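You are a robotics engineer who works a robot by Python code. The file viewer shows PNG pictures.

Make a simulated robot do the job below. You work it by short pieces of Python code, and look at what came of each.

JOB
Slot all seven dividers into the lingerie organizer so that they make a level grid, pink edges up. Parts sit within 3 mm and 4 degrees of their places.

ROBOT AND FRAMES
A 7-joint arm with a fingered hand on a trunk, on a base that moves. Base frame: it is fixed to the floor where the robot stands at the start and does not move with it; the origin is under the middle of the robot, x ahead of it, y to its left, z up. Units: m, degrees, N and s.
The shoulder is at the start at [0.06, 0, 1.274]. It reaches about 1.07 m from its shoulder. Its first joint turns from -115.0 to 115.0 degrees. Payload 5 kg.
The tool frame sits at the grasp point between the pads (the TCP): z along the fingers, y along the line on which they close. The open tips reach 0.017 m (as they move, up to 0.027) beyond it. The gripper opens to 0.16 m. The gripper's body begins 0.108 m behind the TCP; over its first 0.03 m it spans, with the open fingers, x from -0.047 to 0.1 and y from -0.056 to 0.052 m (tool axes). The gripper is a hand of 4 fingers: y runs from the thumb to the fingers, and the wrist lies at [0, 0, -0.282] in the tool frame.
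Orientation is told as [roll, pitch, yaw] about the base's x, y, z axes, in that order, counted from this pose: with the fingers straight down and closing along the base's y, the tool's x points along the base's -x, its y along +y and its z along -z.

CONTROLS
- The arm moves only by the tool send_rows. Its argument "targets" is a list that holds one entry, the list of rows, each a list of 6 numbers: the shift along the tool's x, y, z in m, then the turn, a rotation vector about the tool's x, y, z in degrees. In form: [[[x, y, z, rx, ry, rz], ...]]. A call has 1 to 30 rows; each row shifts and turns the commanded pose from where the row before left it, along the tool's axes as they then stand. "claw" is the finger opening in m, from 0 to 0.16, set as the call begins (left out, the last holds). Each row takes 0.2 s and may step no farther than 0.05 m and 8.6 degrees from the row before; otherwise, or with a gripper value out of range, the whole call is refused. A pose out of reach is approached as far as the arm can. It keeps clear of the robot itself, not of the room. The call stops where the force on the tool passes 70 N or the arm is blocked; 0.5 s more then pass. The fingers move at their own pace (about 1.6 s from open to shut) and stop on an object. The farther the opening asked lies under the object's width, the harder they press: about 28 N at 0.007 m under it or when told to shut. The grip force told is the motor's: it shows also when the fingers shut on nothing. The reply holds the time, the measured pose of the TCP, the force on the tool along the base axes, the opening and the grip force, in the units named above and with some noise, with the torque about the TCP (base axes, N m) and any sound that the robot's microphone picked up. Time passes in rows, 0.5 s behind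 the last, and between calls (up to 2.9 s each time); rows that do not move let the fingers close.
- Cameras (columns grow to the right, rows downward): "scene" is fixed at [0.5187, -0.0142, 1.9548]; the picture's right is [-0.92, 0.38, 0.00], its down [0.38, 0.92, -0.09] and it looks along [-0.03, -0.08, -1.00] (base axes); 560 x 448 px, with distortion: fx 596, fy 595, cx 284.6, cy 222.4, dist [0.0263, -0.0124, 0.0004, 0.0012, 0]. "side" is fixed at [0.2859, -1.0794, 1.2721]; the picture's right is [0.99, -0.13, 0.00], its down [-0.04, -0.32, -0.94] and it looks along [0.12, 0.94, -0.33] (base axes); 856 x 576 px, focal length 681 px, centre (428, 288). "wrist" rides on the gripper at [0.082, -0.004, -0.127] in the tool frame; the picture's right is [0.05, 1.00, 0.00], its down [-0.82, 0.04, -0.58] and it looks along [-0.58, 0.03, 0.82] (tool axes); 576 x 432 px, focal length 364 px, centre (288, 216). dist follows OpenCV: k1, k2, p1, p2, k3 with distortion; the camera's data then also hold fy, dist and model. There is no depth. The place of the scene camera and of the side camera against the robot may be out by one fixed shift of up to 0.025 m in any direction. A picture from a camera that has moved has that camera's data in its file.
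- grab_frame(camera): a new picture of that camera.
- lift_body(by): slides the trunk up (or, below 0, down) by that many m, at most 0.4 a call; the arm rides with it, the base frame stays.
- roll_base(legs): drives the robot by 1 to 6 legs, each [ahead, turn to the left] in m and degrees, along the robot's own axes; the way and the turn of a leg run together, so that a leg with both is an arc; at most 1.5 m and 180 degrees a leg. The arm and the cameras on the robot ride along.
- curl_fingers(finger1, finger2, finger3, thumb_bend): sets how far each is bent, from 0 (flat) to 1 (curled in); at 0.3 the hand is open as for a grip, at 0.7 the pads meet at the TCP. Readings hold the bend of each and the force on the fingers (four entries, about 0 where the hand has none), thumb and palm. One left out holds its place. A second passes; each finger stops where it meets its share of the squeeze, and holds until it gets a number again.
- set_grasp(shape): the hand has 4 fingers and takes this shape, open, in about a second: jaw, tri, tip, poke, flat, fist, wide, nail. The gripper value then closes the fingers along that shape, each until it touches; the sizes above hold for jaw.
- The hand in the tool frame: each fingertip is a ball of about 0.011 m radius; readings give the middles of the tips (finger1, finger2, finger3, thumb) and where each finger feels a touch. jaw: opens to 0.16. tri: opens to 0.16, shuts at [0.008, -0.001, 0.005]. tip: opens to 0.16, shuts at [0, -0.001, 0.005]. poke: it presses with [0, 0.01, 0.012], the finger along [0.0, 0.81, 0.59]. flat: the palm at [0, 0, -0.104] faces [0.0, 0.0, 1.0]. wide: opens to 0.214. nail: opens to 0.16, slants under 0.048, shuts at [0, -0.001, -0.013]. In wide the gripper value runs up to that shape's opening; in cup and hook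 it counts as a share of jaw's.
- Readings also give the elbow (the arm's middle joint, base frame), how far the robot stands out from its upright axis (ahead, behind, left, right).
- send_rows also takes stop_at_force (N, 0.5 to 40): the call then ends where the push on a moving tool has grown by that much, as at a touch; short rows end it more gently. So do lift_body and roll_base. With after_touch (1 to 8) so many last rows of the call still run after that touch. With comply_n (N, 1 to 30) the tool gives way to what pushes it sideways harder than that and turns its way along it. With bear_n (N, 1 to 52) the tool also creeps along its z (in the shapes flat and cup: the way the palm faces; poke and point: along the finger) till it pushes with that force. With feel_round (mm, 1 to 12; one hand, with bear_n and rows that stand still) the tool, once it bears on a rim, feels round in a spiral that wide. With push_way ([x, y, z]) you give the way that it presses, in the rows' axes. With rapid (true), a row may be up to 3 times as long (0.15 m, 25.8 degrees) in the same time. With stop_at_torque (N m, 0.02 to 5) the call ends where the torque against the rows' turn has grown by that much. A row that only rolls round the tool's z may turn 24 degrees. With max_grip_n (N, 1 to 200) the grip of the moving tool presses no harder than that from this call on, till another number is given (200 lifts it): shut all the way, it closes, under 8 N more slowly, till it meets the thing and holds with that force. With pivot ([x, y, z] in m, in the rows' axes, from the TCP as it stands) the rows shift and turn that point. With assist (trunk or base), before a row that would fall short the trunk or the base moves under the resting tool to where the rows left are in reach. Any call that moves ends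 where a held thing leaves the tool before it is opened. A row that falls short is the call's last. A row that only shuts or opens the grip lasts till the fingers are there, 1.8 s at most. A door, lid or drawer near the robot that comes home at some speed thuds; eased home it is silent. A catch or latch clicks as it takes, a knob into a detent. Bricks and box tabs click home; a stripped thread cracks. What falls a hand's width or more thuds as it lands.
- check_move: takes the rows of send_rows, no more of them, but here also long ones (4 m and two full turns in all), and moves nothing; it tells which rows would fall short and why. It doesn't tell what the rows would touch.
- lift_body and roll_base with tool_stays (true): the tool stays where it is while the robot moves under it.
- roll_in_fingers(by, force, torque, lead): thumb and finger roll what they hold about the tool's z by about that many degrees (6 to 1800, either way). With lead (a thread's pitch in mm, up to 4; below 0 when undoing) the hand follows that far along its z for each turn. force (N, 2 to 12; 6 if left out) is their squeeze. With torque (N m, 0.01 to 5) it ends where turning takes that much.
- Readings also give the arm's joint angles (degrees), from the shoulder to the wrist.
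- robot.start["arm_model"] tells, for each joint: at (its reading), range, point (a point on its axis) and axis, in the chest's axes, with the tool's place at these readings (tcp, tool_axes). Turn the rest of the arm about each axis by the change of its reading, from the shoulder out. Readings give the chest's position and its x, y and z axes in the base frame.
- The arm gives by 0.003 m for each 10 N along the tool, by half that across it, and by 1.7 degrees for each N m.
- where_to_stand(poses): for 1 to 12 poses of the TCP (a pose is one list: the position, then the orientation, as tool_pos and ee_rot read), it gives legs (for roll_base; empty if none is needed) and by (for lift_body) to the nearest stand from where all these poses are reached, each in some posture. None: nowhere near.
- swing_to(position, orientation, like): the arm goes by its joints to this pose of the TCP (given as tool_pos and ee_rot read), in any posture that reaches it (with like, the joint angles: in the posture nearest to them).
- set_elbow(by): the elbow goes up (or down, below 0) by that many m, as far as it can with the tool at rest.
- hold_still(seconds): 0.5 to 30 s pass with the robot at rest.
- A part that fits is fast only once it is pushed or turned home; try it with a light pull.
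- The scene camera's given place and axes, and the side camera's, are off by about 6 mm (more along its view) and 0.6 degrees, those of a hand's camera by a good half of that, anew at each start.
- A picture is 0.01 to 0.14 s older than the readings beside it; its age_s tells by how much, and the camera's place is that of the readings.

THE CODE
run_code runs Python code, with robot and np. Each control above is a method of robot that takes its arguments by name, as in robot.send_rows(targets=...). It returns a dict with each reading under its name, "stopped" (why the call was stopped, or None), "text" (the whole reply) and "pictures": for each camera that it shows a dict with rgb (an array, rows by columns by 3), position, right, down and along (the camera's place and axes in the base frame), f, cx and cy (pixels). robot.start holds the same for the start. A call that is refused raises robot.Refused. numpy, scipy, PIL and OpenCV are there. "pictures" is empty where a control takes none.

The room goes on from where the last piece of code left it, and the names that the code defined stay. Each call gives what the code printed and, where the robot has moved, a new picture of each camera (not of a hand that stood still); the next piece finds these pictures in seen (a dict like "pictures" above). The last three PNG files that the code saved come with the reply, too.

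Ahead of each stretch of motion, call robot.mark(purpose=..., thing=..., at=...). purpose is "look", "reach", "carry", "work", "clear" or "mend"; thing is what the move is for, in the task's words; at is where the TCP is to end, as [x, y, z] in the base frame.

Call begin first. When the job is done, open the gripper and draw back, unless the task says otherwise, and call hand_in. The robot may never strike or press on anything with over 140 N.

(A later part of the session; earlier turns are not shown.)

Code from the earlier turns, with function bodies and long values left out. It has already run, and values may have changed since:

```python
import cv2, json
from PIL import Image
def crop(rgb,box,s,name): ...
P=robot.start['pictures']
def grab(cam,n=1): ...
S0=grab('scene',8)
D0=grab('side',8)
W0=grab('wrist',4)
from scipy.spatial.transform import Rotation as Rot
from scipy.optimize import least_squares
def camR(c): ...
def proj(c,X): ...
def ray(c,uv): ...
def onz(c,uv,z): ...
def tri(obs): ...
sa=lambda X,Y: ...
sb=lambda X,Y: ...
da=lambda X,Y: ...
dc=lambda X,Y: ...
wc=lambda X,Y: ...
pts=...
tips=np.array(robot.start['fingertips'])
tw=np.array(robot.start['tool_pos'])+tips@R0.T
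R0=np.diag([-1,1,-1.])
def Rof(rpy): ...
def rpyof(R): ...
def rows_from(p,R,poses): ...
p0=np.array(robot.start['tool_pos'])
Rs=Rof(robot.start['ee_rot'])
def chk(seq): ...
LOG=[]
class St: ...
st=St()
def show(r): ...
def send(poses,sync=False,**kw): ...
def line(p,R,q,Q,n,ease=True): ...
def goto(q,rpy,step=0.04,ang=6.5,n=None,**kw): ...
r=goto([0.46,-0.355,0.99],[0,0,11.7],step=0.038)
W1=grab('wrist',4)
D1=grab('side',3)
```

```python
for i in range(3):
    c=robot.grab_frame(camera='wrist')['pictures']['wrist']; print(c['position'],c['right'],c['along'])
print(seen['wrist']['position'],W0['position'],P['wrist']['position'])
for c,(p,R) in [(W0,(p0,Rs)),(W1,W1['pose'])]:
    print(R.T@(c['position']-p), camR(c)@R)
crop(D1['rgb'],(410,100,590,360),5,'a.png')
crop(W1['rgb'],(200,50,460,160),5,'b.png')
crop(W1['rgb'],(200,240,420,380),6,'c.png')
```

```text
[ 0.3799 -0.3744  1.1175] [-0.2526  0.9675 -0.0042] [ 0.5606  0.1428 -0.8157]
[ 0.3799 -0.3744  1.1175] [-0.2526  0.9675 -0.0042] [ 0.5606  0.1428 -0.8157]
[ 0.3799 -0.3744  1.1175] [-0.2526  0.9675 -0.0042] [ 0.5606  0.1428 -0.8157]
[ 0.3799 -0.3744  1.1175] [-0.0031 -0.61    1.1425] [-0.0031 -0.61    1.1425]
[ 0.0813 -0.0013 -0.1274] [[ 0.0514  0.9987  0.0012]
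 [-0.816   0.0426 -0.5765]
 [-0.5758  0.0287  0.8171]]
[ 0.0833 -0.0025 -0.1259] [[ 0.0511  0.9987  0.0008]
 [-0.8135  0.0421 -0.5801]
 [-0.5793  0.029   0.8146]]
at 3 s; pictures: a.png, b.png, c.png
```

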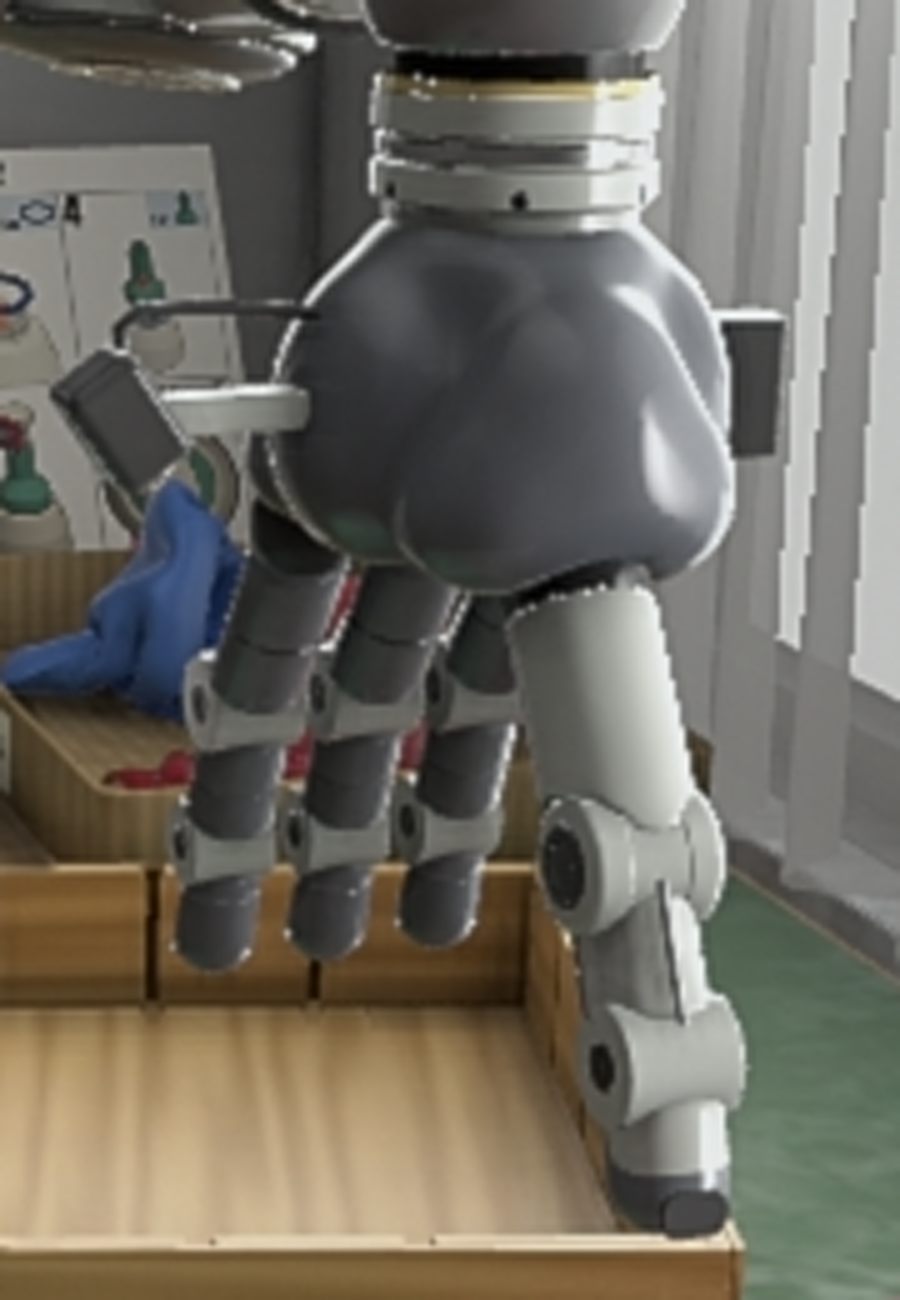

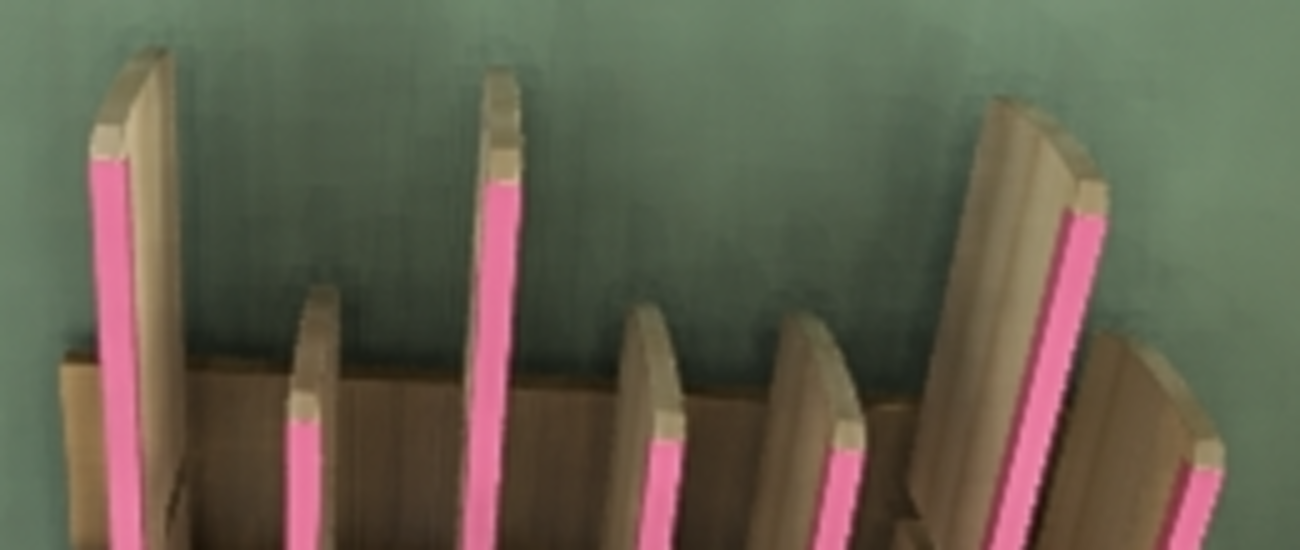

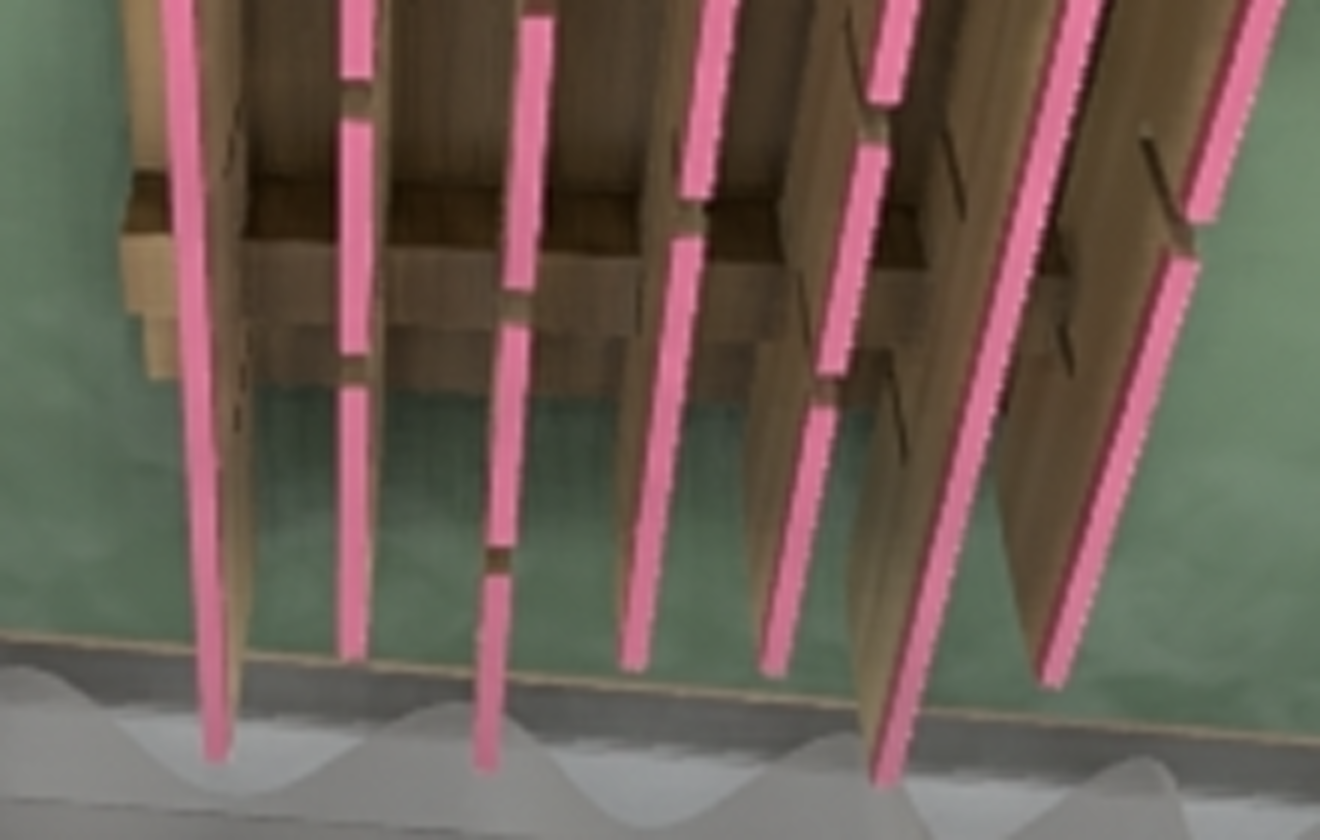

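```python
wb=lambda X,Y:np.array([200+X/5,50+Y/5]); wcc=lambda X,Y:np.array([200+X/6,240+Y/6])
OBS=[]  # (view, name, uv, sigma)
V={'S0':('scene',S0),'D0':('side',D0),'W0':('wrist',W0),'W1':('wrist',W1)}
for i,(a,b) in enumerate(zip([(110,158),(303,420),(502,182),(667,438),(847,449),(1088,213),(1207,468)],[(216,763),(352,661),(486,772),(633,670),(773,677),(885,786),(1050,688)]),1):
    OBS+= [('W1',f'{i}a',wb(*a),.4),('W1',f'{i}b',wcc(*b),.4)]
for i,(a,b) in enumerate(zip([(897,82),(855,205),(985,209),(945,331),(988,394),(1120,399),(1078,522)],[(77,626),(208,631),(161,757),(297,764),(339,827),(294,955),(428,961)]),1):
    OBS+= [('S0',f'{i}a',sa(*a),.5),('S0',f'{i}b',sa(*b),.5)]
for i,(a,b) in enumerate(zip([(273,451),(349,377),(187,349),(260,285),(220,243),(76,219),(146,167)],[(1290,258),(1128,233),(1158,179),(1004,158),(947,123),(984,77),(844,60)]),1):
    OBS+= [('D0',f'{i}a',dc(*a),.6),('D0',f'{i}b',dc(*b),.6)]
OBS+=[('W0','1a',wc(407,836),.5),('W0','2a',wc(503,903),.5),('W0','3a',wc(619,818),.5)]
for k in ['c_near_robot','c_near_far','c_back_robot','c_back_far']:
    OBS+=[('S0',k,pts[k][0],.6),('D0',k,pts[k][1],.6)]
def adj(c,e):
    # e: 3 shift (camera axes, m), 3 rot (camera axes, rad)
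    M=camR(c); d={k:v for k,v in c.items()}
    d['position']=c['position']+M.T@e[:3]
    M2=Rot.from_rotvec(e[3:]).as_matrix()@M
    d['right'],d['down'],d['along']=M2
    return d
def BA(OBS,V,extra=None):
    names=sorted({o[1] for o in OBS}); X0=[]
    for n in names: X0.append(tri([(V[v][1],uv) for v,m,uv,s in OBS if m==n])[0])
    def unpack(x):
        E={'wrist':x[:6],'scene':x[6:12],'side':x[12:18]}; sh=x[18:21]
        C={}
        for v,(t,c) in V.items():
            C[v]=adj(c,E[t])
            if t!='wrist': C[v]['position']=C[v]['position']+sh
        return E,sh,C,dict(zip(names,x[21:].reshape(-1,3)))
    def f(x):
        E,sh,C,X=unpack(x); r=[(proj(C[v],X[n])[0]-uv)/s for v,n,uv,s in OBS]
        r+=[x[:3]/.002,x[3:6]/.004,x[6:9]/.005,x[9:12]/.007,x[12:15]/.005,x[15:18]/.007,sh/.015]
        zs=np.array([X[n][2] for n in names if n[0].isdigit()]); r.append((zs-zs.mean())/.0004)
        zs=np.array([X[n][2] for n in names if n[0]=='c']); r.append((zs-zs.mean())/.0004)
        if extra: r.append(extra(E,sh,C,X))
        return np.concatenate(r)
    s=least_squares(f,np.r_[np.zeros(21),np.ravel(X0)],x_scale=1e-3)
    return unpack(s.x),s
(E,sh,C,X),s=BA(OBS,V)
print(s.cost,len(s.fun),E,sh)
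for i in range(1,8):
    a,b=X[f'{i}a'],X[f'{i}b']; print(i,a,b,(a+b)/2,round(np.linalg.norm(b-a),4),round(np.degrees(np.arctan2(*(b-a)[1::-1])),2))
for k in X:
    if k[0]=='c': print(k,X[k])
print(np.sqrt(np.diag(np.linalg.inv(s.jac.T@s.jac)))[:30])
```

```text
9.651070049529133 145 {'wrist': array([-0.0006, -0.0001, -0.0002, -0.0038,  0.0001,  0.0061]), 'scene': array([-0.0029,  0.    ,  0.0017,  0.0009,  0.0036,  0.0033]), 'side': array([-0.0037, -0.0012,  0.0015, -0.0031, -0.0024,  0.0071])} [-0.0079  0.0094 -0.0097]
1 [ 0.4654 -0.406   0.8365] [ 0.8286 -0.3297  0.8365] [ 0.647  -0.3678  0.8365] 0.3711 11.86
2 [ 0.4984 -0.3688  0.8364] [ 0.7839 -0.3085  0.8366] [ 0.6411 -0.3387  0.8365] 0.2918 11.92
3 [ 0.4534 -0.348   0.8366] [ 0.8167 -0.2709  0.8364] [ 0.635  -0.3094  0.8365] 0.3714 11.98
4 [ 0.4858 -0.3105  0.8365] [ 0.7711 -0.2497  0.8365] [ 0.6284 -0.2801  0.8365] 0.2917 12.02
5 [ 0.4798 -0.2813  0.8365] [ 0.7649 -0.2206  0.8366] [ 0.6224 -0.251   0.8366] 0.2915 12.03
6 [ 0.4346 -0.2606  0.8366] [ 0.7978 -0.183   0.8364] [ 0.6162 -0.2218  0.8365] 0.3713 12.05
7 [ 0.4674 -0.2228  0.8365] [ 0.7528 -0.162   0.8365] [ 0.6101 -0.1924  0.8365] 0.2918 12.03
c_back_far [0.6383 0.2449 0.8351]
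c_back_robot [0.33   0.2763 0.8349]
c_near_far [ 0.5976 -0.1423  0.835 ]
c_near_robot [ 0.2887 -0.1104  0.835 ]
[0.002  0.0019 0.002  0.0025 0.0026 0.0018 0.0043 0.0043 0.0039 0.0045 0.0042 0.002  0.0042 0.0039 0.0042 0.0023 0.0022 0.0016 0.0047 0.0051 0.0047 0.0021
 0.0022 0.0026 0.0028 0.0023 0.0026 0.0021 0.0021 0.0026]
at 3 s; pictures: none, as the robot has not moved
```

```python
def snap(n=3,cams=('wrist','scene','side')):
    out={}
    for cname in cams:
        out[cname]=grab(cname,n)
    r=st.last
    out['read']={k:v for k,v in r.items() if k!='pictures'}
    out['cmd']=(st.p.copy(),st.R.copy())
    return out
u=np.array([np.cos(np.radians(12)),np.sin(np.radians(12)),0]); nrm=np.array([-u[1],u[0],0])
g3=np.array([0.635,-0.3094,0.8365])-0.012*u
r=goto([g3[0],g3[1],0.875],[0,0,12],n=9,claw=0.008)
print(r['text'])
K2=snap(4); W2=K2['wrist']
print(W2['position'], st.R.T@(W2['position']-st.p), camR(W2)@st.R)
crop(W2['rgb'],(140,60,440,432),3,'a.png')
crop(K2['side']['rgb'],(560,200,740,450),5,'b.png')
```

```text
time_s: 5.4
tool_pos: [0.6243, -0.3125, 0.8741]
ee_rot: [0.2, 0.2, 12.2]
wrist_force: [0.1, 0.4, -0.2]
moment: [0.01, 0.0, -0.02]
gripper_width: 0.0276
finger_force: 0.1
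shape: jaw
bend: [0.66, 0.66, 0.66, 0.59]
finger forces: [0.0, 0.0, 0.1, 0.0, 0.1, 0.0]
fingertips: [[0.0301, 0.0168, 0.0074], [0.0002, 0.0167, 0.0068], [-0.0298, 0.017, 0.0069], [-0.0002, -0.0339, 0.0038]]
joint angles: [-10.2, 112.3, -101.3, 77.8, 74.4, 117.9, 154.1]
elbow: [0.4194, 0.028, 1.1346]
joints allow a turn about the tool's z of: [10.0, -360.0]
trunk travel left (down, up): [-0.883, 0.107]
robot x, y, heading: [0.0003, 0.0001, -0.2]
stands out: [0.688, 0.302, 0.345, 0.398]
chest position: [0.0003, -0.0008, 1.2739]
chest axes: [[1.0, 0.0, 0.0], [0.0, 1.0, 0.0], [0.0, 0.0, 1.0]]
[ 0.5456 -0.3323  1.0022] [ 0.0802 -0.0038 -0.1272] [[ 0.0525  0.9986 -0.0001]
 [-0.8158  0.0428 -0.5768]
 [-0.576   0.0304  0.8169]]
at 6 s; pictures: scene, wrist, side, a.png, b.png
```

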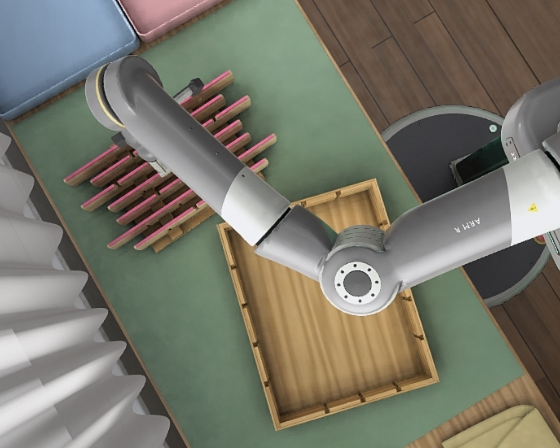

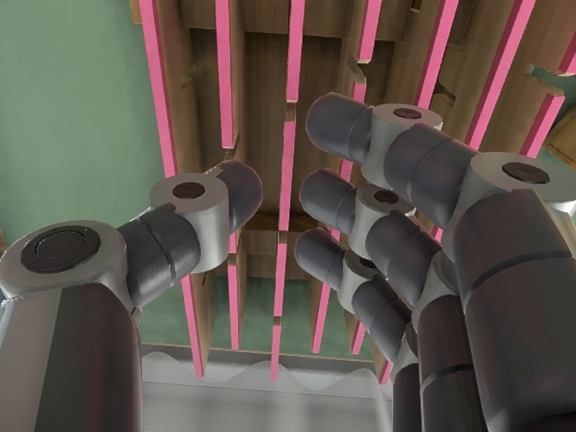

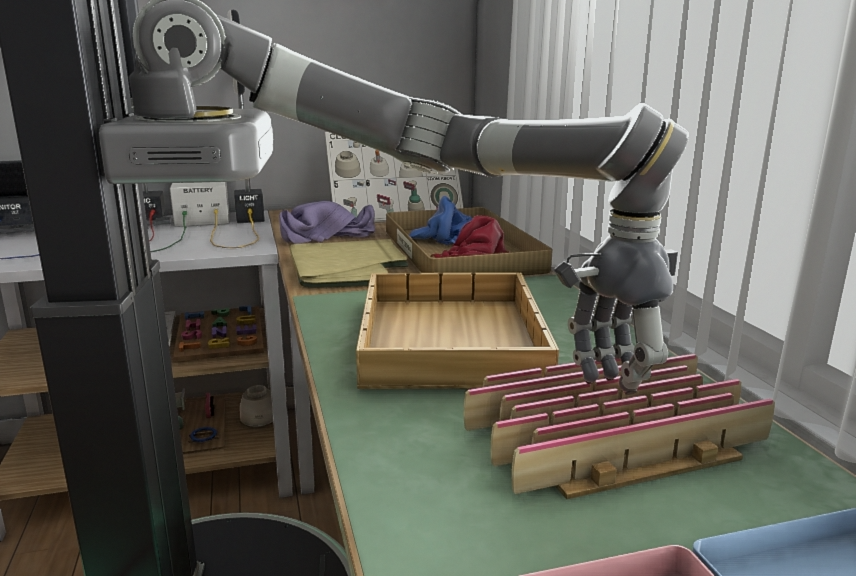

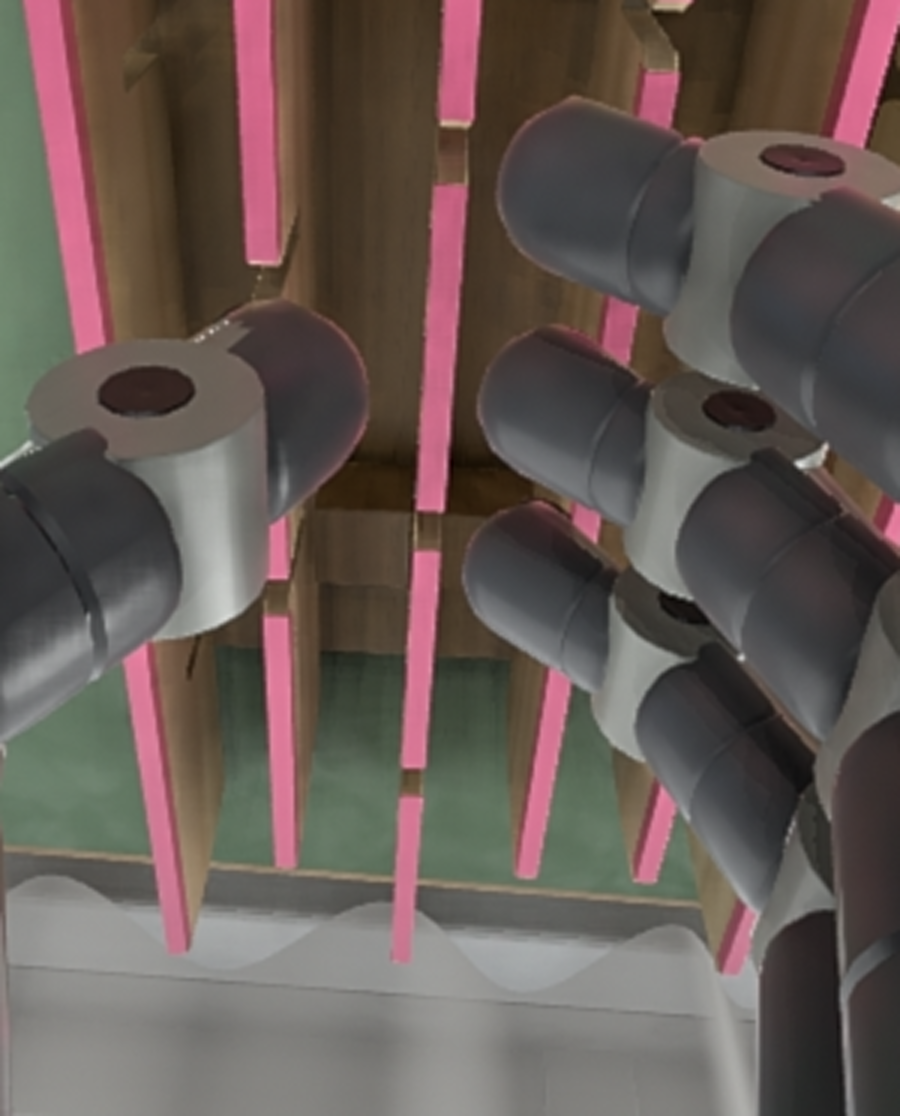

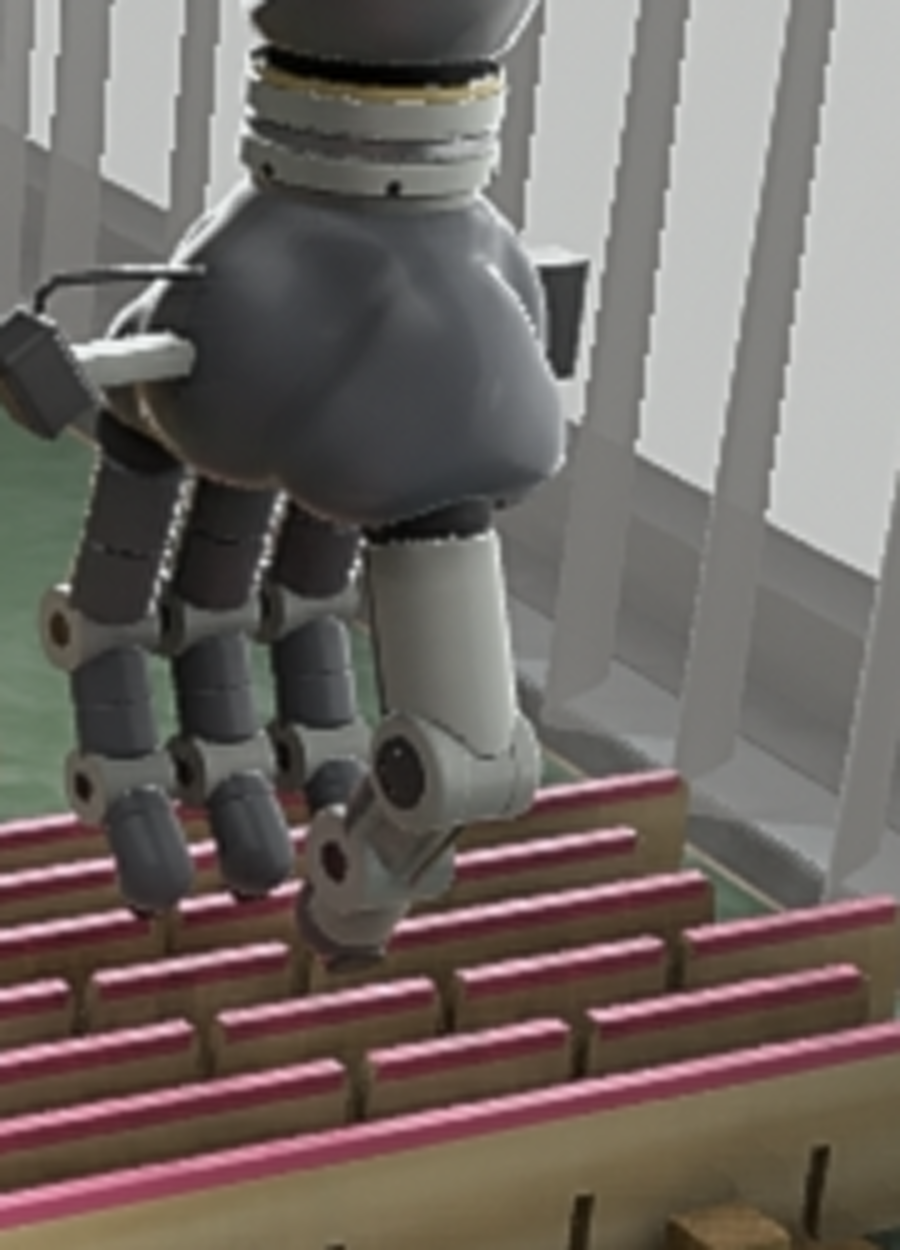

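```python
r=robot.hold_still(seconds=0.8); st.last=r; print(r['text'])
K2=snap(4); W2=K2['wrist']
print(W2['position'], st.R.T@(W2['position']-st.p), camR(W2)@st.R)
crop(W2['rgb'],(0,60,576,360),2.4,'a.png')
crop(W2['rgb'],(200,70,400,300),5,'b.png')
```

```text
time_s: 6.6
tool_pos: [0.6244, -0.3125, 0.8736]
ee_rot: [0.1, 0.1, 12.2]
wrist_force: [0.2, 0.8, -0.2]
mean force: [0.22, -0.34, -0.19]
moment: [0.0, -0.05, 0.01]
gripper_width: 0.0076
finger_force: 0.0
shape: jaw
bend: [0.68, 0.68, 0.68, 0.68]
finger forces: [0.0, 0.0, 0.0, 0.0, 0.0, 0.0]
fingertips: [[0.0298, 0.0132, 0.0056], [0.0002, 0.0139, 0.0053], [-0.0302, 0.0135, 0.0064], [-0.0001, -0.0178, 0.0041]]
joint angles: [-10.3, 112.4, -101.3, 78.1, 74.7, 117.7, 154.1]
elbow: [0.4197, 0.0279, 1.1358]
trunk travel left (down, up): [-0.883, 0.107]
robot x, y, heading: [0.0003, 0.0001, -0.2]
stands out: [0.687, 0.302, 0.345, 0.387]
chest position: [0.0004, -0.0008, 1.2739]
chest axes: [[1.0, 0.0, -0.0001], [0.0, 1.0, 0.0], [0.0001, 0.0, 1.0]]
[ 0.5456 -0.3324  1.0022] [ 0.0802 -0.0039 -0.1272] [[ 0.0527  0.9986  0.0001]
 [-0.8159  0.0431 -0.5766]
 [-0.5758  0.0303  0.817 ]]
at 7 s; pictures: scene, wrist, side, a.png, b.png
```

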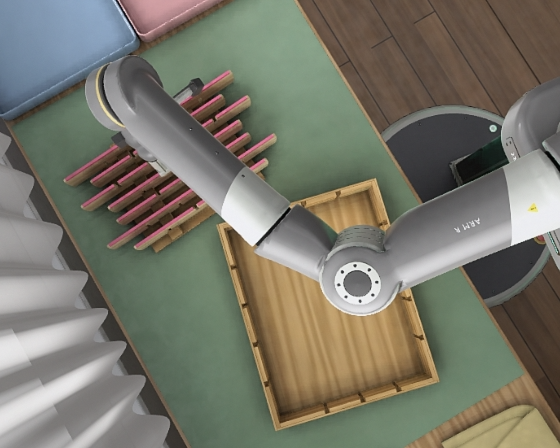

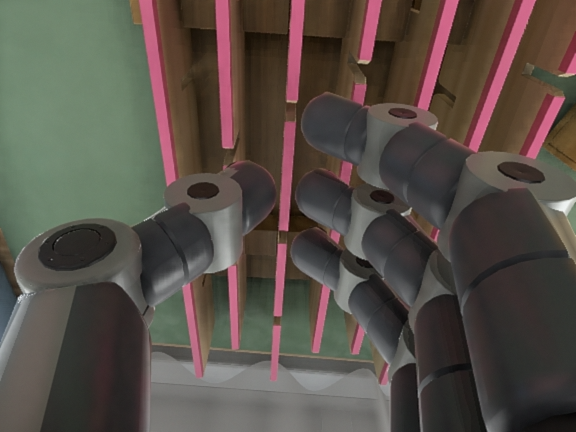

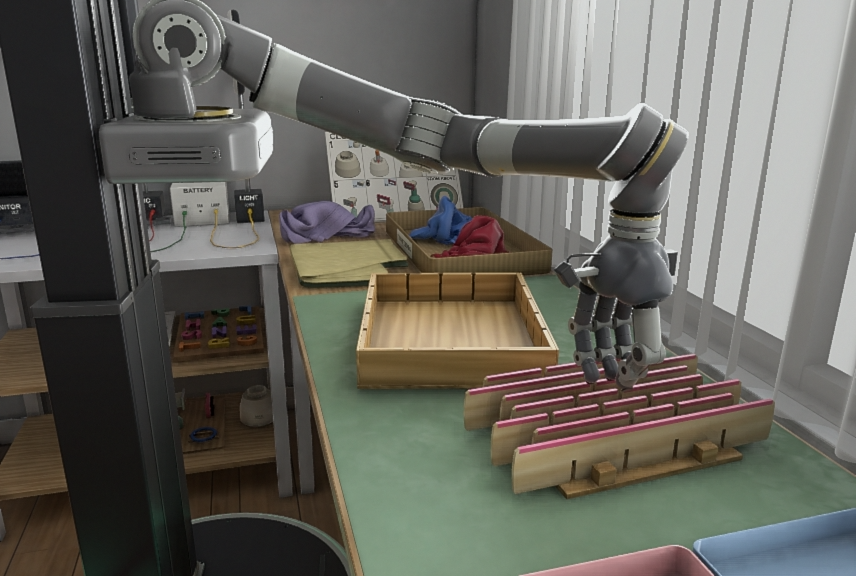

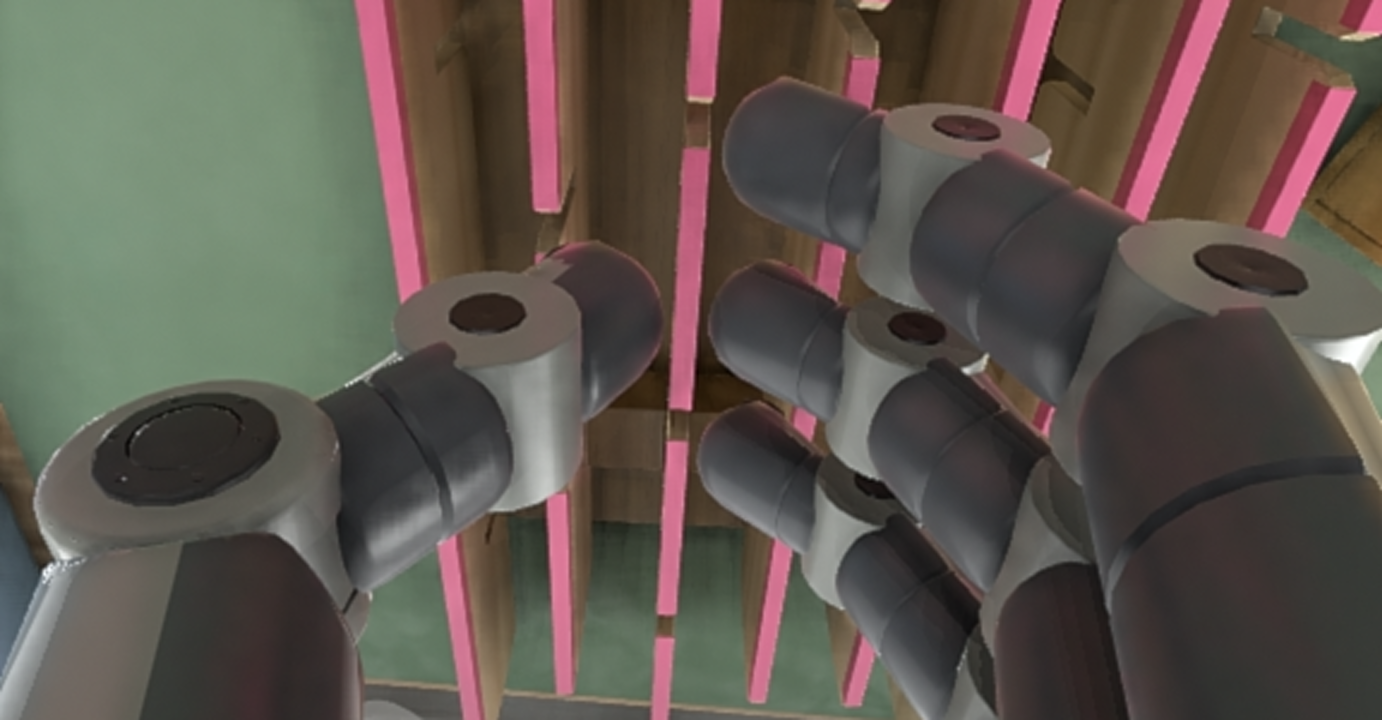

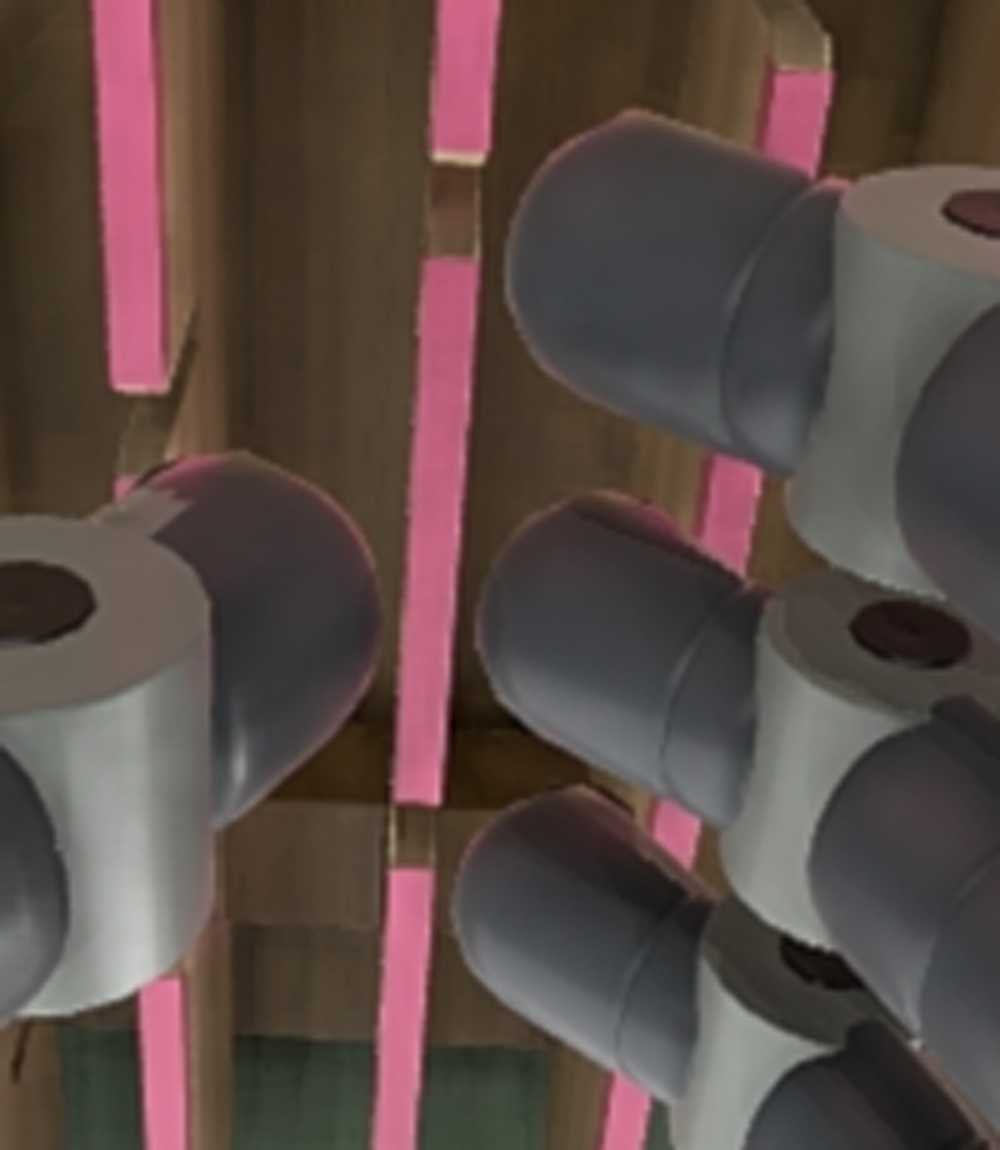

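```python
Mt=camR(W0)@Rof([0,0,0.1])
print(Mt)
Ct={'position':np.array([0.082,-0.004,-0.127]),'right':Mt[0],'down':Mt[1],'along':Mt[2],'f':363.6,'cx':288.,'cy':216.}
def onx(c,uv,x):
    d=ray(c,uv); return c['position']+d*(x-c['position'][0])/d[0]
for nme,uv,x in [('f1 dip',(402.9,112.9),.043),('f2 dip',(381.7,196.3),.013),('f1 pip',(1251/2.4,60+270/2.4),.045),('th dip',(202.9,190.4),.016),('th pip',(186/2.4,60+440/2.4),.019)]:
    print(nme,onx(Ct,uv,x))
tips=np.array(r['fingertips']); print(proj(Ct,tips))
im=cv2.resize(W2['rgb'][70:300,200:400],None,fx=5,fy=5,interpolation=cv2.INTER_CUBIC)
def sph(c,p,rad):
    d=p-c['position'];L=np.linalg.norm(d);d=d/L;a=np.cross(d,[1,0,0]);a/=np.linalg.norm(a);b=np.cross(d,a)
    t=np.linspace(0,6.3,80)[:,None]; k=rad/L
    return proj(c,p-d*rad*k+rad*np.sqrt(1-k*k)*(a*np.cos(t)+b*np.sin(t)))
for p,rad in zip([[.03,.0135,.0058],[0,.0135,.0058],[-.03,.0135,.0058],[0,-.0178,.004]],[.0107,.0107,.0107,.013]):
    q=(sph(Ct,np.array(p),rad)-[200,70])*5
    cv2.polylines(im,[q.astype(np.int32)],False,(255,255,0),1)
Image.fromarray(im).save('a.png')
wd=lambda X,Y:np.array([200+X/5,70+Y/5]); we=lambda X,Y:np.array([X/2.4,60+Y/2.4])
for uv in [wd(458,152),wd(450,258),wd(418,803),wd(411,869),we(666,614),we(664,638),wd(138,388),wd(803,70),we(565,693),we(759,701)]:
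    q=onz(adj(W2,E['wrist']),uv,0.8365); print(q,(q-X['3a']/2-X['3b']/2)@np.c_[u,nrm])
```

```text
[[ 0.0514  0.9987  0.0012]
 [-0.816   0.0426 -0.5765]
 [-0.5758  0.0287  0.8171]]
f1 dip [ 0.043   0.0355 -0.0104]
f2 dip [ 0.013   0.0338 -0.014 ]
f1 pip [ 0.045   0.0512 -0.0533]
th dip [ 0.016  -0.0299 -0.0203]
th pip [ 0.019  -0.0556 -0.054 ]
[[326.3556 129.2993]
 [320.2948 195.5353]
 [312.7913 248.1405]
 [245.8679 194.3276]]
[ 0.5953 -0.3183  0.8365] [-0.0407 -0.0004]
[ 0.6051 -0.3164  0.8365] [-0.0307 -0.0006]
[ 0.6682 -0.3027  0.8365] [ 0.0339 -0.0003]
[ 0.6779 -0.301   0.8365] [ 0.0437 -0.0006]
[ 0.7407 -0.2877  0.8365] [ 0.1078 -0.0008]
[ 0.7512 -0.2857  0.8365] [ 0.1185 -0.0009]
[ 0.626  -0.3424  0.8365] [-0.0157 -0.0304]
[ 0.5802 -0.2908  0.8365] [-0.0498  0.0297]
[ 0.7852 -0.3089  0.8365] [ 0.147  -0.0307]
[ 0.7728 -0.2493  0.8365] [0.1473 0.0301]
at 7 s; pictures: a.png
```

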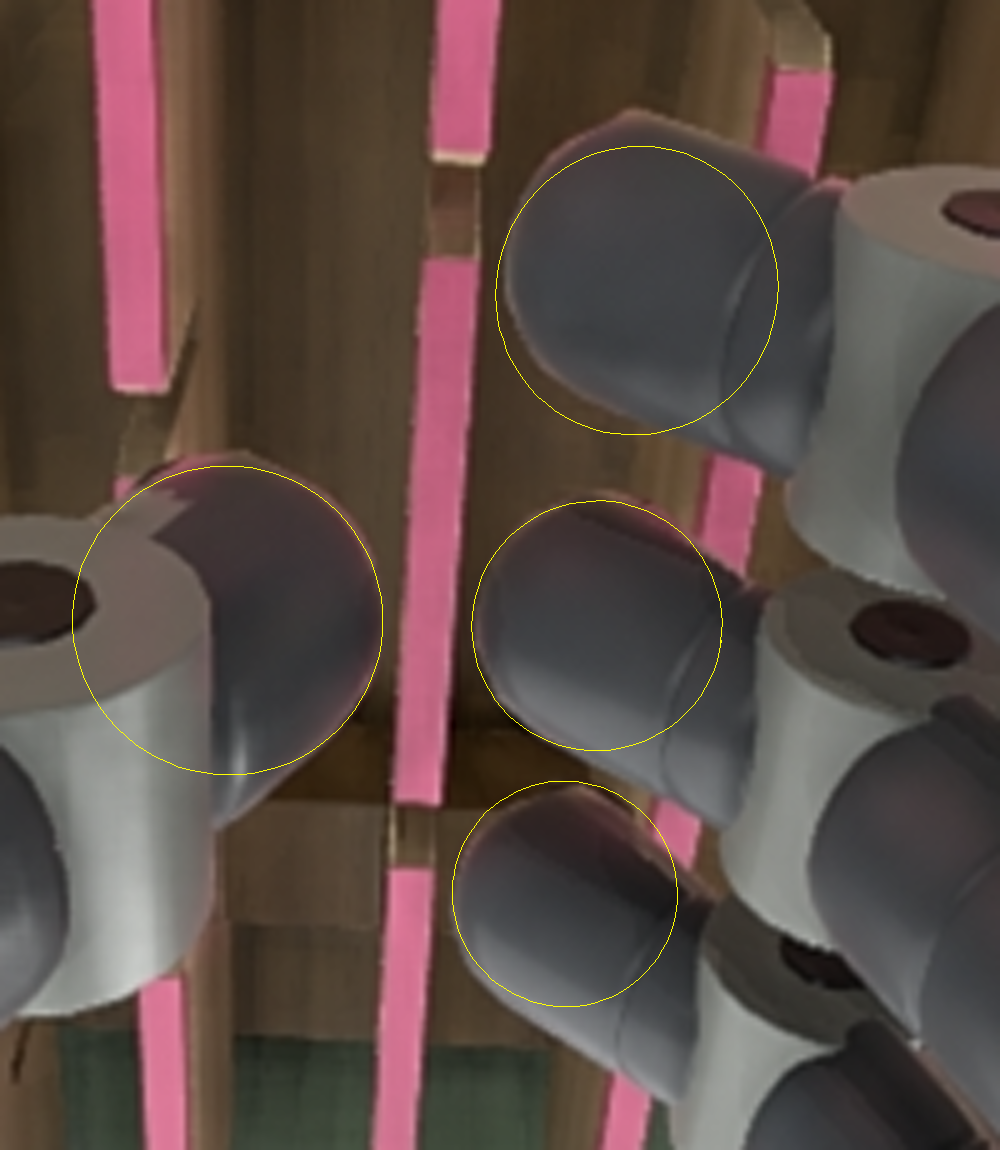

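```python
def crop2(c,box,s,name,gain=1,gamma=1,interp=cv2.INTER_CUBIC):
    x0,y0,x1,y1=box
    a=np.clip(c['f32'][y0:y1,x0:x1]*gain/255,0,1)**gamma*255
    im=np.clip(cv2.resize(a,None,fx=s,fy=s,interpolation=interp),0,255).astype(np.uint8)
    if name: Image.fromarray(im).save(name)
    return im
W2=grab('wrist',10)
crop2(W2,(240,205,320,305),12,'a.png',gain=2.2)
crop2(W2,(200,0,390,70),7,'b.png',gain=2.2)
crop2(D0,(505,420,665,505),8,'c.png',gain=1.3)
```

```text
at 7 s; pictures: a.png, b.png, c.png
```

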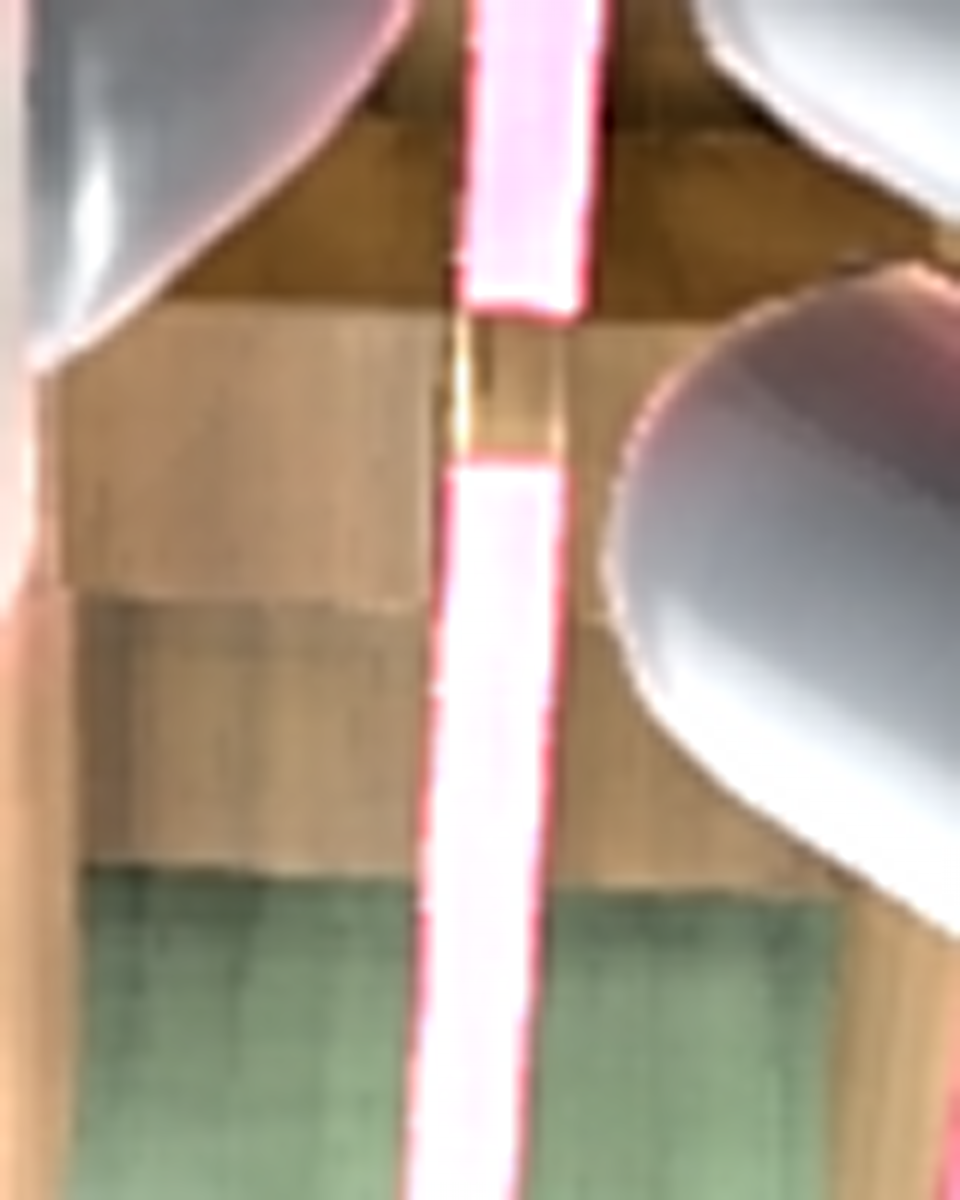

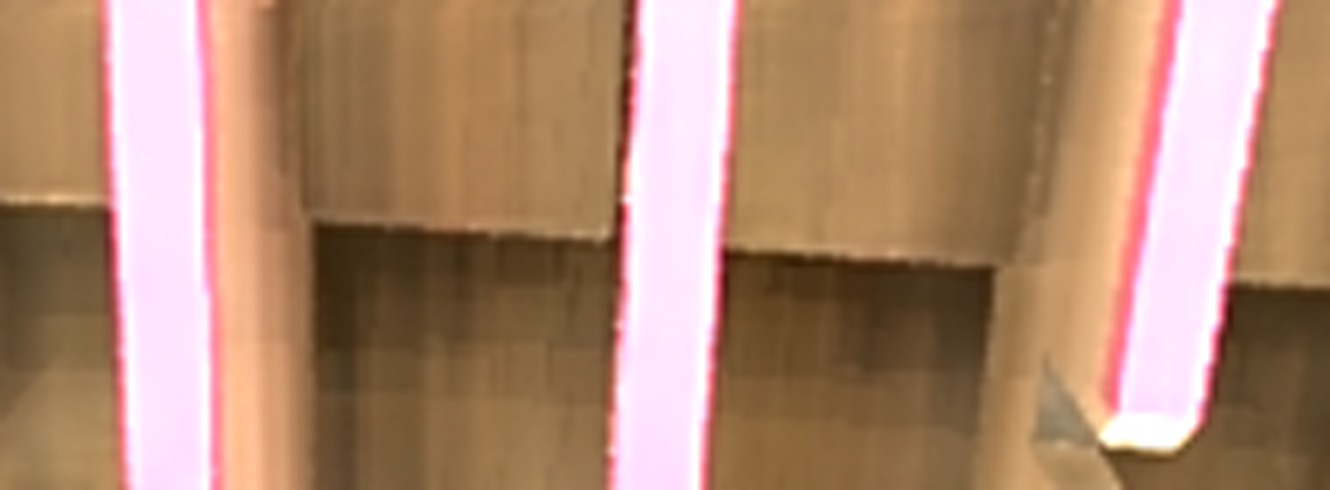

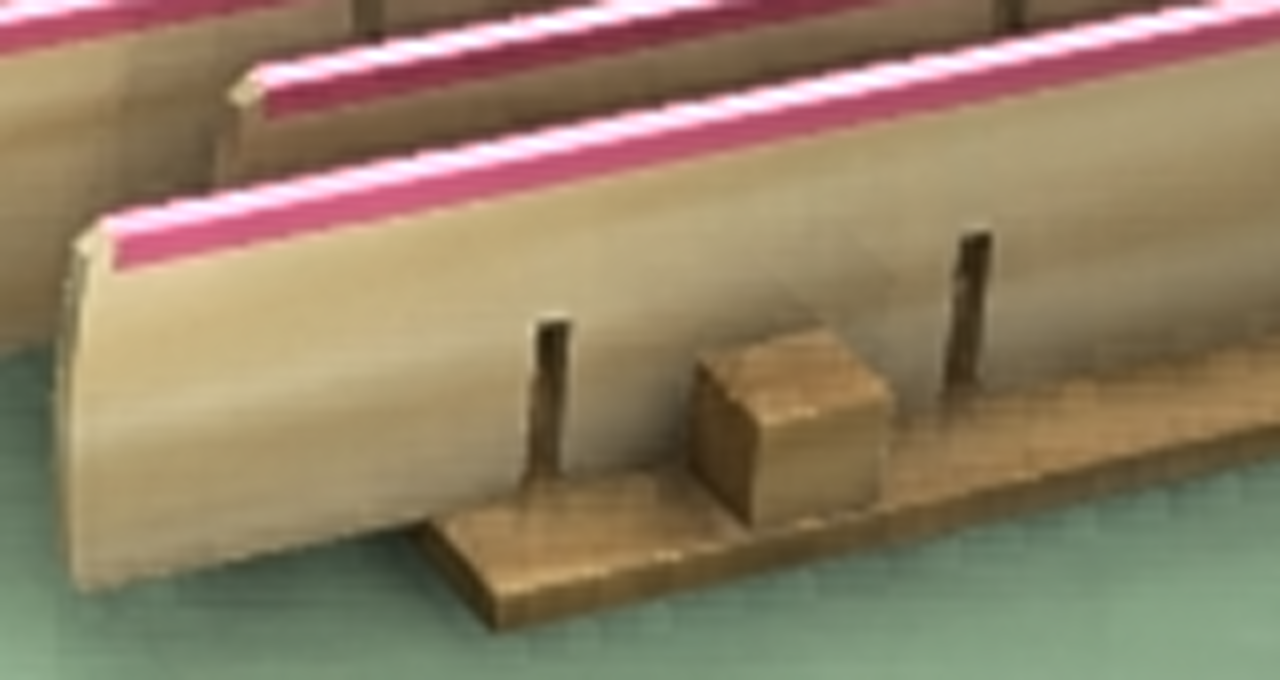

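```python
# tool frame defined from the wrist camera's reported pose
Ms=[camR(W0)@Rof([0,0,0.1]),camR(W1)@Rof([-.2,.1,11.7]),camR(W2)@Rof([.2,.2,12.2]),camR(W2)@Rof([.1,.1,12.2])]
Mt=Rot.from_matrix(np.array(Ms)).mean().as_matrix(); print(Mt)
ct=np.array([0.082,-0.0035,-0.127])
def toolpose(c):
    R=camR(c).T@Mt; return c['position']-R@ct,R
for c in (W0,W1,W2):
    p,R=toolpose(c); print(p,rpyof(R))
def pinkness(c):
    a=c['f32']; return (a[...,0]+a[...,2]*0.6-1.6*a[...,1])
def strip_rows(c,A,B,half=14,step=2,thr=None):
    # subpixel left/right borders of a pink strip that runs about down the picture
    pk=pinkness(c); out=[]
    q=proj(c,A+(B-A)*np.linspace(0,1,400)[:,None]); o=np.argsort(q[:,1]); q=q[o]
    for v in range(int(max(1,q[0,1]+3)),int(min(430,q[-1,1]-3)),step):
        uc=np.interp(v+.5,q[:,1],q[:,0]); i0=int(uc)
        if i0<half+3 or i0>570-half: continue
        row=pk[v]
        if row[i0]<70: continue
        top=np.median(row[i0-1:i0+2]); l=i0
        while row[l]>top*.45 and l>i0-half: l-=1
        rr=i0
        while row[rr]>top*.45 and rr<i0+half: rr+=1
        if l==i0-half or rr==i0+half: continue
        bl=row[l-2]; br=row[rr+2]
        L=l+3-np.sum((row[l-1:l+3]-bl)/(top-bl)); Rr=rr-2+np.sum((row[rr-2:rr+2]-br)/(top-br))
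        out.append((v+.5,L,Rr))
    return np.array(out)
for nm,c in (('W1',W1),('W2',W2)):
    ca=adj(c,E['wrist']); s_=strip_rows(ca,X['3a'],X['3b'])
    Lp=np.array([onz(ca,(a,v),.8365) for v,a,b in s_]); Rp=np.array([onz(ca,(b,v),.8365) for v,a,b in s_])
    c3=(X['3a']+X['3b'])/2
    al=(Lp-c3)@u
    for Q in (Lp,Rp):
        k=np.polyfit(al,(Q-c3)@nrm,1); print(nm,len(al),al.min(),al.max(),'slope deg',np.degrees(k[0]),'off mm',k[1]*1e3,np.std((Q-c3)@nrm-np.polyval(k,al))*1e3)
# height of divider 1
def onplane(c,uv,p,n):
    d=ray(c,uv); return c['position']+d*((p-c['position'])@n)/(d@n)
c1=(X['1a']+X['1b'])/2
dd=lambda X_,Y_:np.array([505+X_/8,420+Y_/8])
for nm,uv in [('top',dd(116,238)),('pinklow',dd(116,272)),('bot',dd(92,590)),('mid end',dd(74,420)),('slot top',dd(553,320)),('slot2 top',dd(975,232)),('bot2',dd(400,525))]:
    q=onplane(C['D0'],uv,c1-0.0025*nrm,nrm); print(nm,(q-c1)@u,q[2])
```

```text
[[ 0.0502  0.9987  0.0019]
 [-0.8146  0.0421 -0.5785]
 [-0.5778  0.0275  0.8157]]
[ 0.0786 -0.6062  1.0153] [0.0353 0.1382 0.1635]
[ 0.4595 -0.3546  0.9905] [-0.1315 -0.009  11.7519]
[ 0.6247 -0.3116  0.875 ] [ 0.098   0.1356 12.1424]
W1 124 -0.18329063632123122 0.1734161791738243 slope deg -0.15147221998870933 off mm -2.907251831561751 0.08691641000606334
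W1 124 -0.18329063632123122 0.1734161791738243 slope deg -0.03893764074687279 off mm 3.0737828019057463 0.11354110588261457
W2 165 -0.07957734423985537 0.18057869770298485 slope deg -0.12069322510932151 off mm -3.06316566621992 0.07799193540581517
W2 165 -0.07957734423985537 0.18057869770298485 slope deg -0.10306871889901062 off mm 2.341975063261562 0.07667153231824479
top -0.1850843237827251 0.8353683923907209
pinklow -0.18476249915977594 0.8296871677509001
bot -0.1856252449819245 0.7760541228760085
mid end -0.19015705244487177 0.8060912659537489
slot top -0.11122496749651939 0.8064725632794238
slot2 top -0.037485244869523864 0.8068106524745012
bot2 -0.13462348338894245 0.7758202869510515
at 7 s; pictures: none, as the robot has not moved
```

```python
ca=adj(W2,E['wrist']); p,R=toolpose(W2)
def atdepth(c,uv,p,R,ztool):
    return onplane(c,uv,p+R[:,2]*ztool,R[:,2])
th=atdepth(ca,wd(381,610),p,R,.004); f2=atdepth(ca,wd(477,625),p,R,.0058); f1=atdepth(ca,wd(506,262),p,R,.0058); f3=atdepth(ca,wd(455,903),p,R,.0058)
for q in (th,f1,f2,f3): print(R.T@(q-p),(q-c3)@nrm)
G=np.array([0,(R.T@((th+f2)/2-p))[1],0.005]); print('G',G)
def sync(c=None):
    c=c or robot.grab_frame(camera='wrist')['pictures']['wrist']
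    st.p,st.R=toolpose(c); return st.p,rpyof(st.R)
print(sync(W2))
Rg=Rof([3.4,0,11.9]); top3=c3-0.00036*nrm-0.0105*u; top3[2]=0.8365
def at_h(top,Rg,h): return top-[0,0,h]-Rg@G
poses=line(st.p,st.R,at_h(top3,Rg,-0.014),Rg,4,ease=False)+[(at_h(top3,Rg,h),Rg) for h in (-.010,-.007,-.005,-.003,-.0015,0,.001,.002,.003,.004,.005)]
r=send(poses,claw=0.005,stop_at_force=7)
print(r['text'])
K=snap(3); p,R=toolpose(K['wrist']); print(p,rpyof(R),'h',0.8365-(p+R@G)[2])
crop2(K['wrist'],(170,0,430,330),4,'a.png',gain=1.2)
crop2(K['side'],(540,330,700,460),7,'b.png',gain=1.2)
```

```text
[ 0.0021 -0.0054  0.004 ] -0.005315104082752662
[0.0323 0.003  0.0058] 0.0029203740139857946
[-0.0001  0.0029  0.0058] 0.0029661972456146847
[-0.0314  0.0029  0.0058] 0.0030306473214341905
G [ 0.     -0.0012  0.005 ]
(array([ 0.6247, -0.3116,  0.875 ]), array([ 0.098 ,  0.1356, 12.1424]))
time_s: 9.8
tool_pos: [0.624, -0.3096, 0.8391]
ee_rot: [3.2, -0.1, 11.6]
wrist_force: [0.2, -0.4, 0.2]
moment: [-0.01, 0.0, -0.03]
gripper_width: 0.0052
finger_force: 0.1
shape: jaw
bend: [0.69, 0.69, 0.69, 0.69]
finger forces: [0.0, 0.0, 0.1, 0.0, 0.0, 0.0]
fingertips: [[0.0299, 0.0135, 0.0065], [-0.0002, 0.0129, 0.006], [-0.0294, 0.0128, 0.0054], [0.0007, -0.0144, 0.0043]]
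joint angles: [-8.1, 113.4, -98.7, 73.9, 77.2, 115.8, 156.2]
elbow: [0.4167, 0.0108, 1.1297]
joints allow a turn about the tool's z of: [10.0, -360.0]
trunk travel left (down, up): [-0.883, 0.107]
robot x, y, heading: [0.0003, 0.0001, -0.2]
stands out: [0.689, 0.302, 0.345, 0.386]
chest position: [0.0003, -0.0, 1.2749]
chest axes: [[1.0, 0.0, -0.0001], [0.0, 1.0, 0.0], [0.0001, 0.0, 1.0]]
[ 0.6241 -0.309   0.8375] [ 3.3374  0.0714 11.6657] h 0.004045126074410099
at 10 s; pictures: scene, wrist, side, a.png, b.png
```

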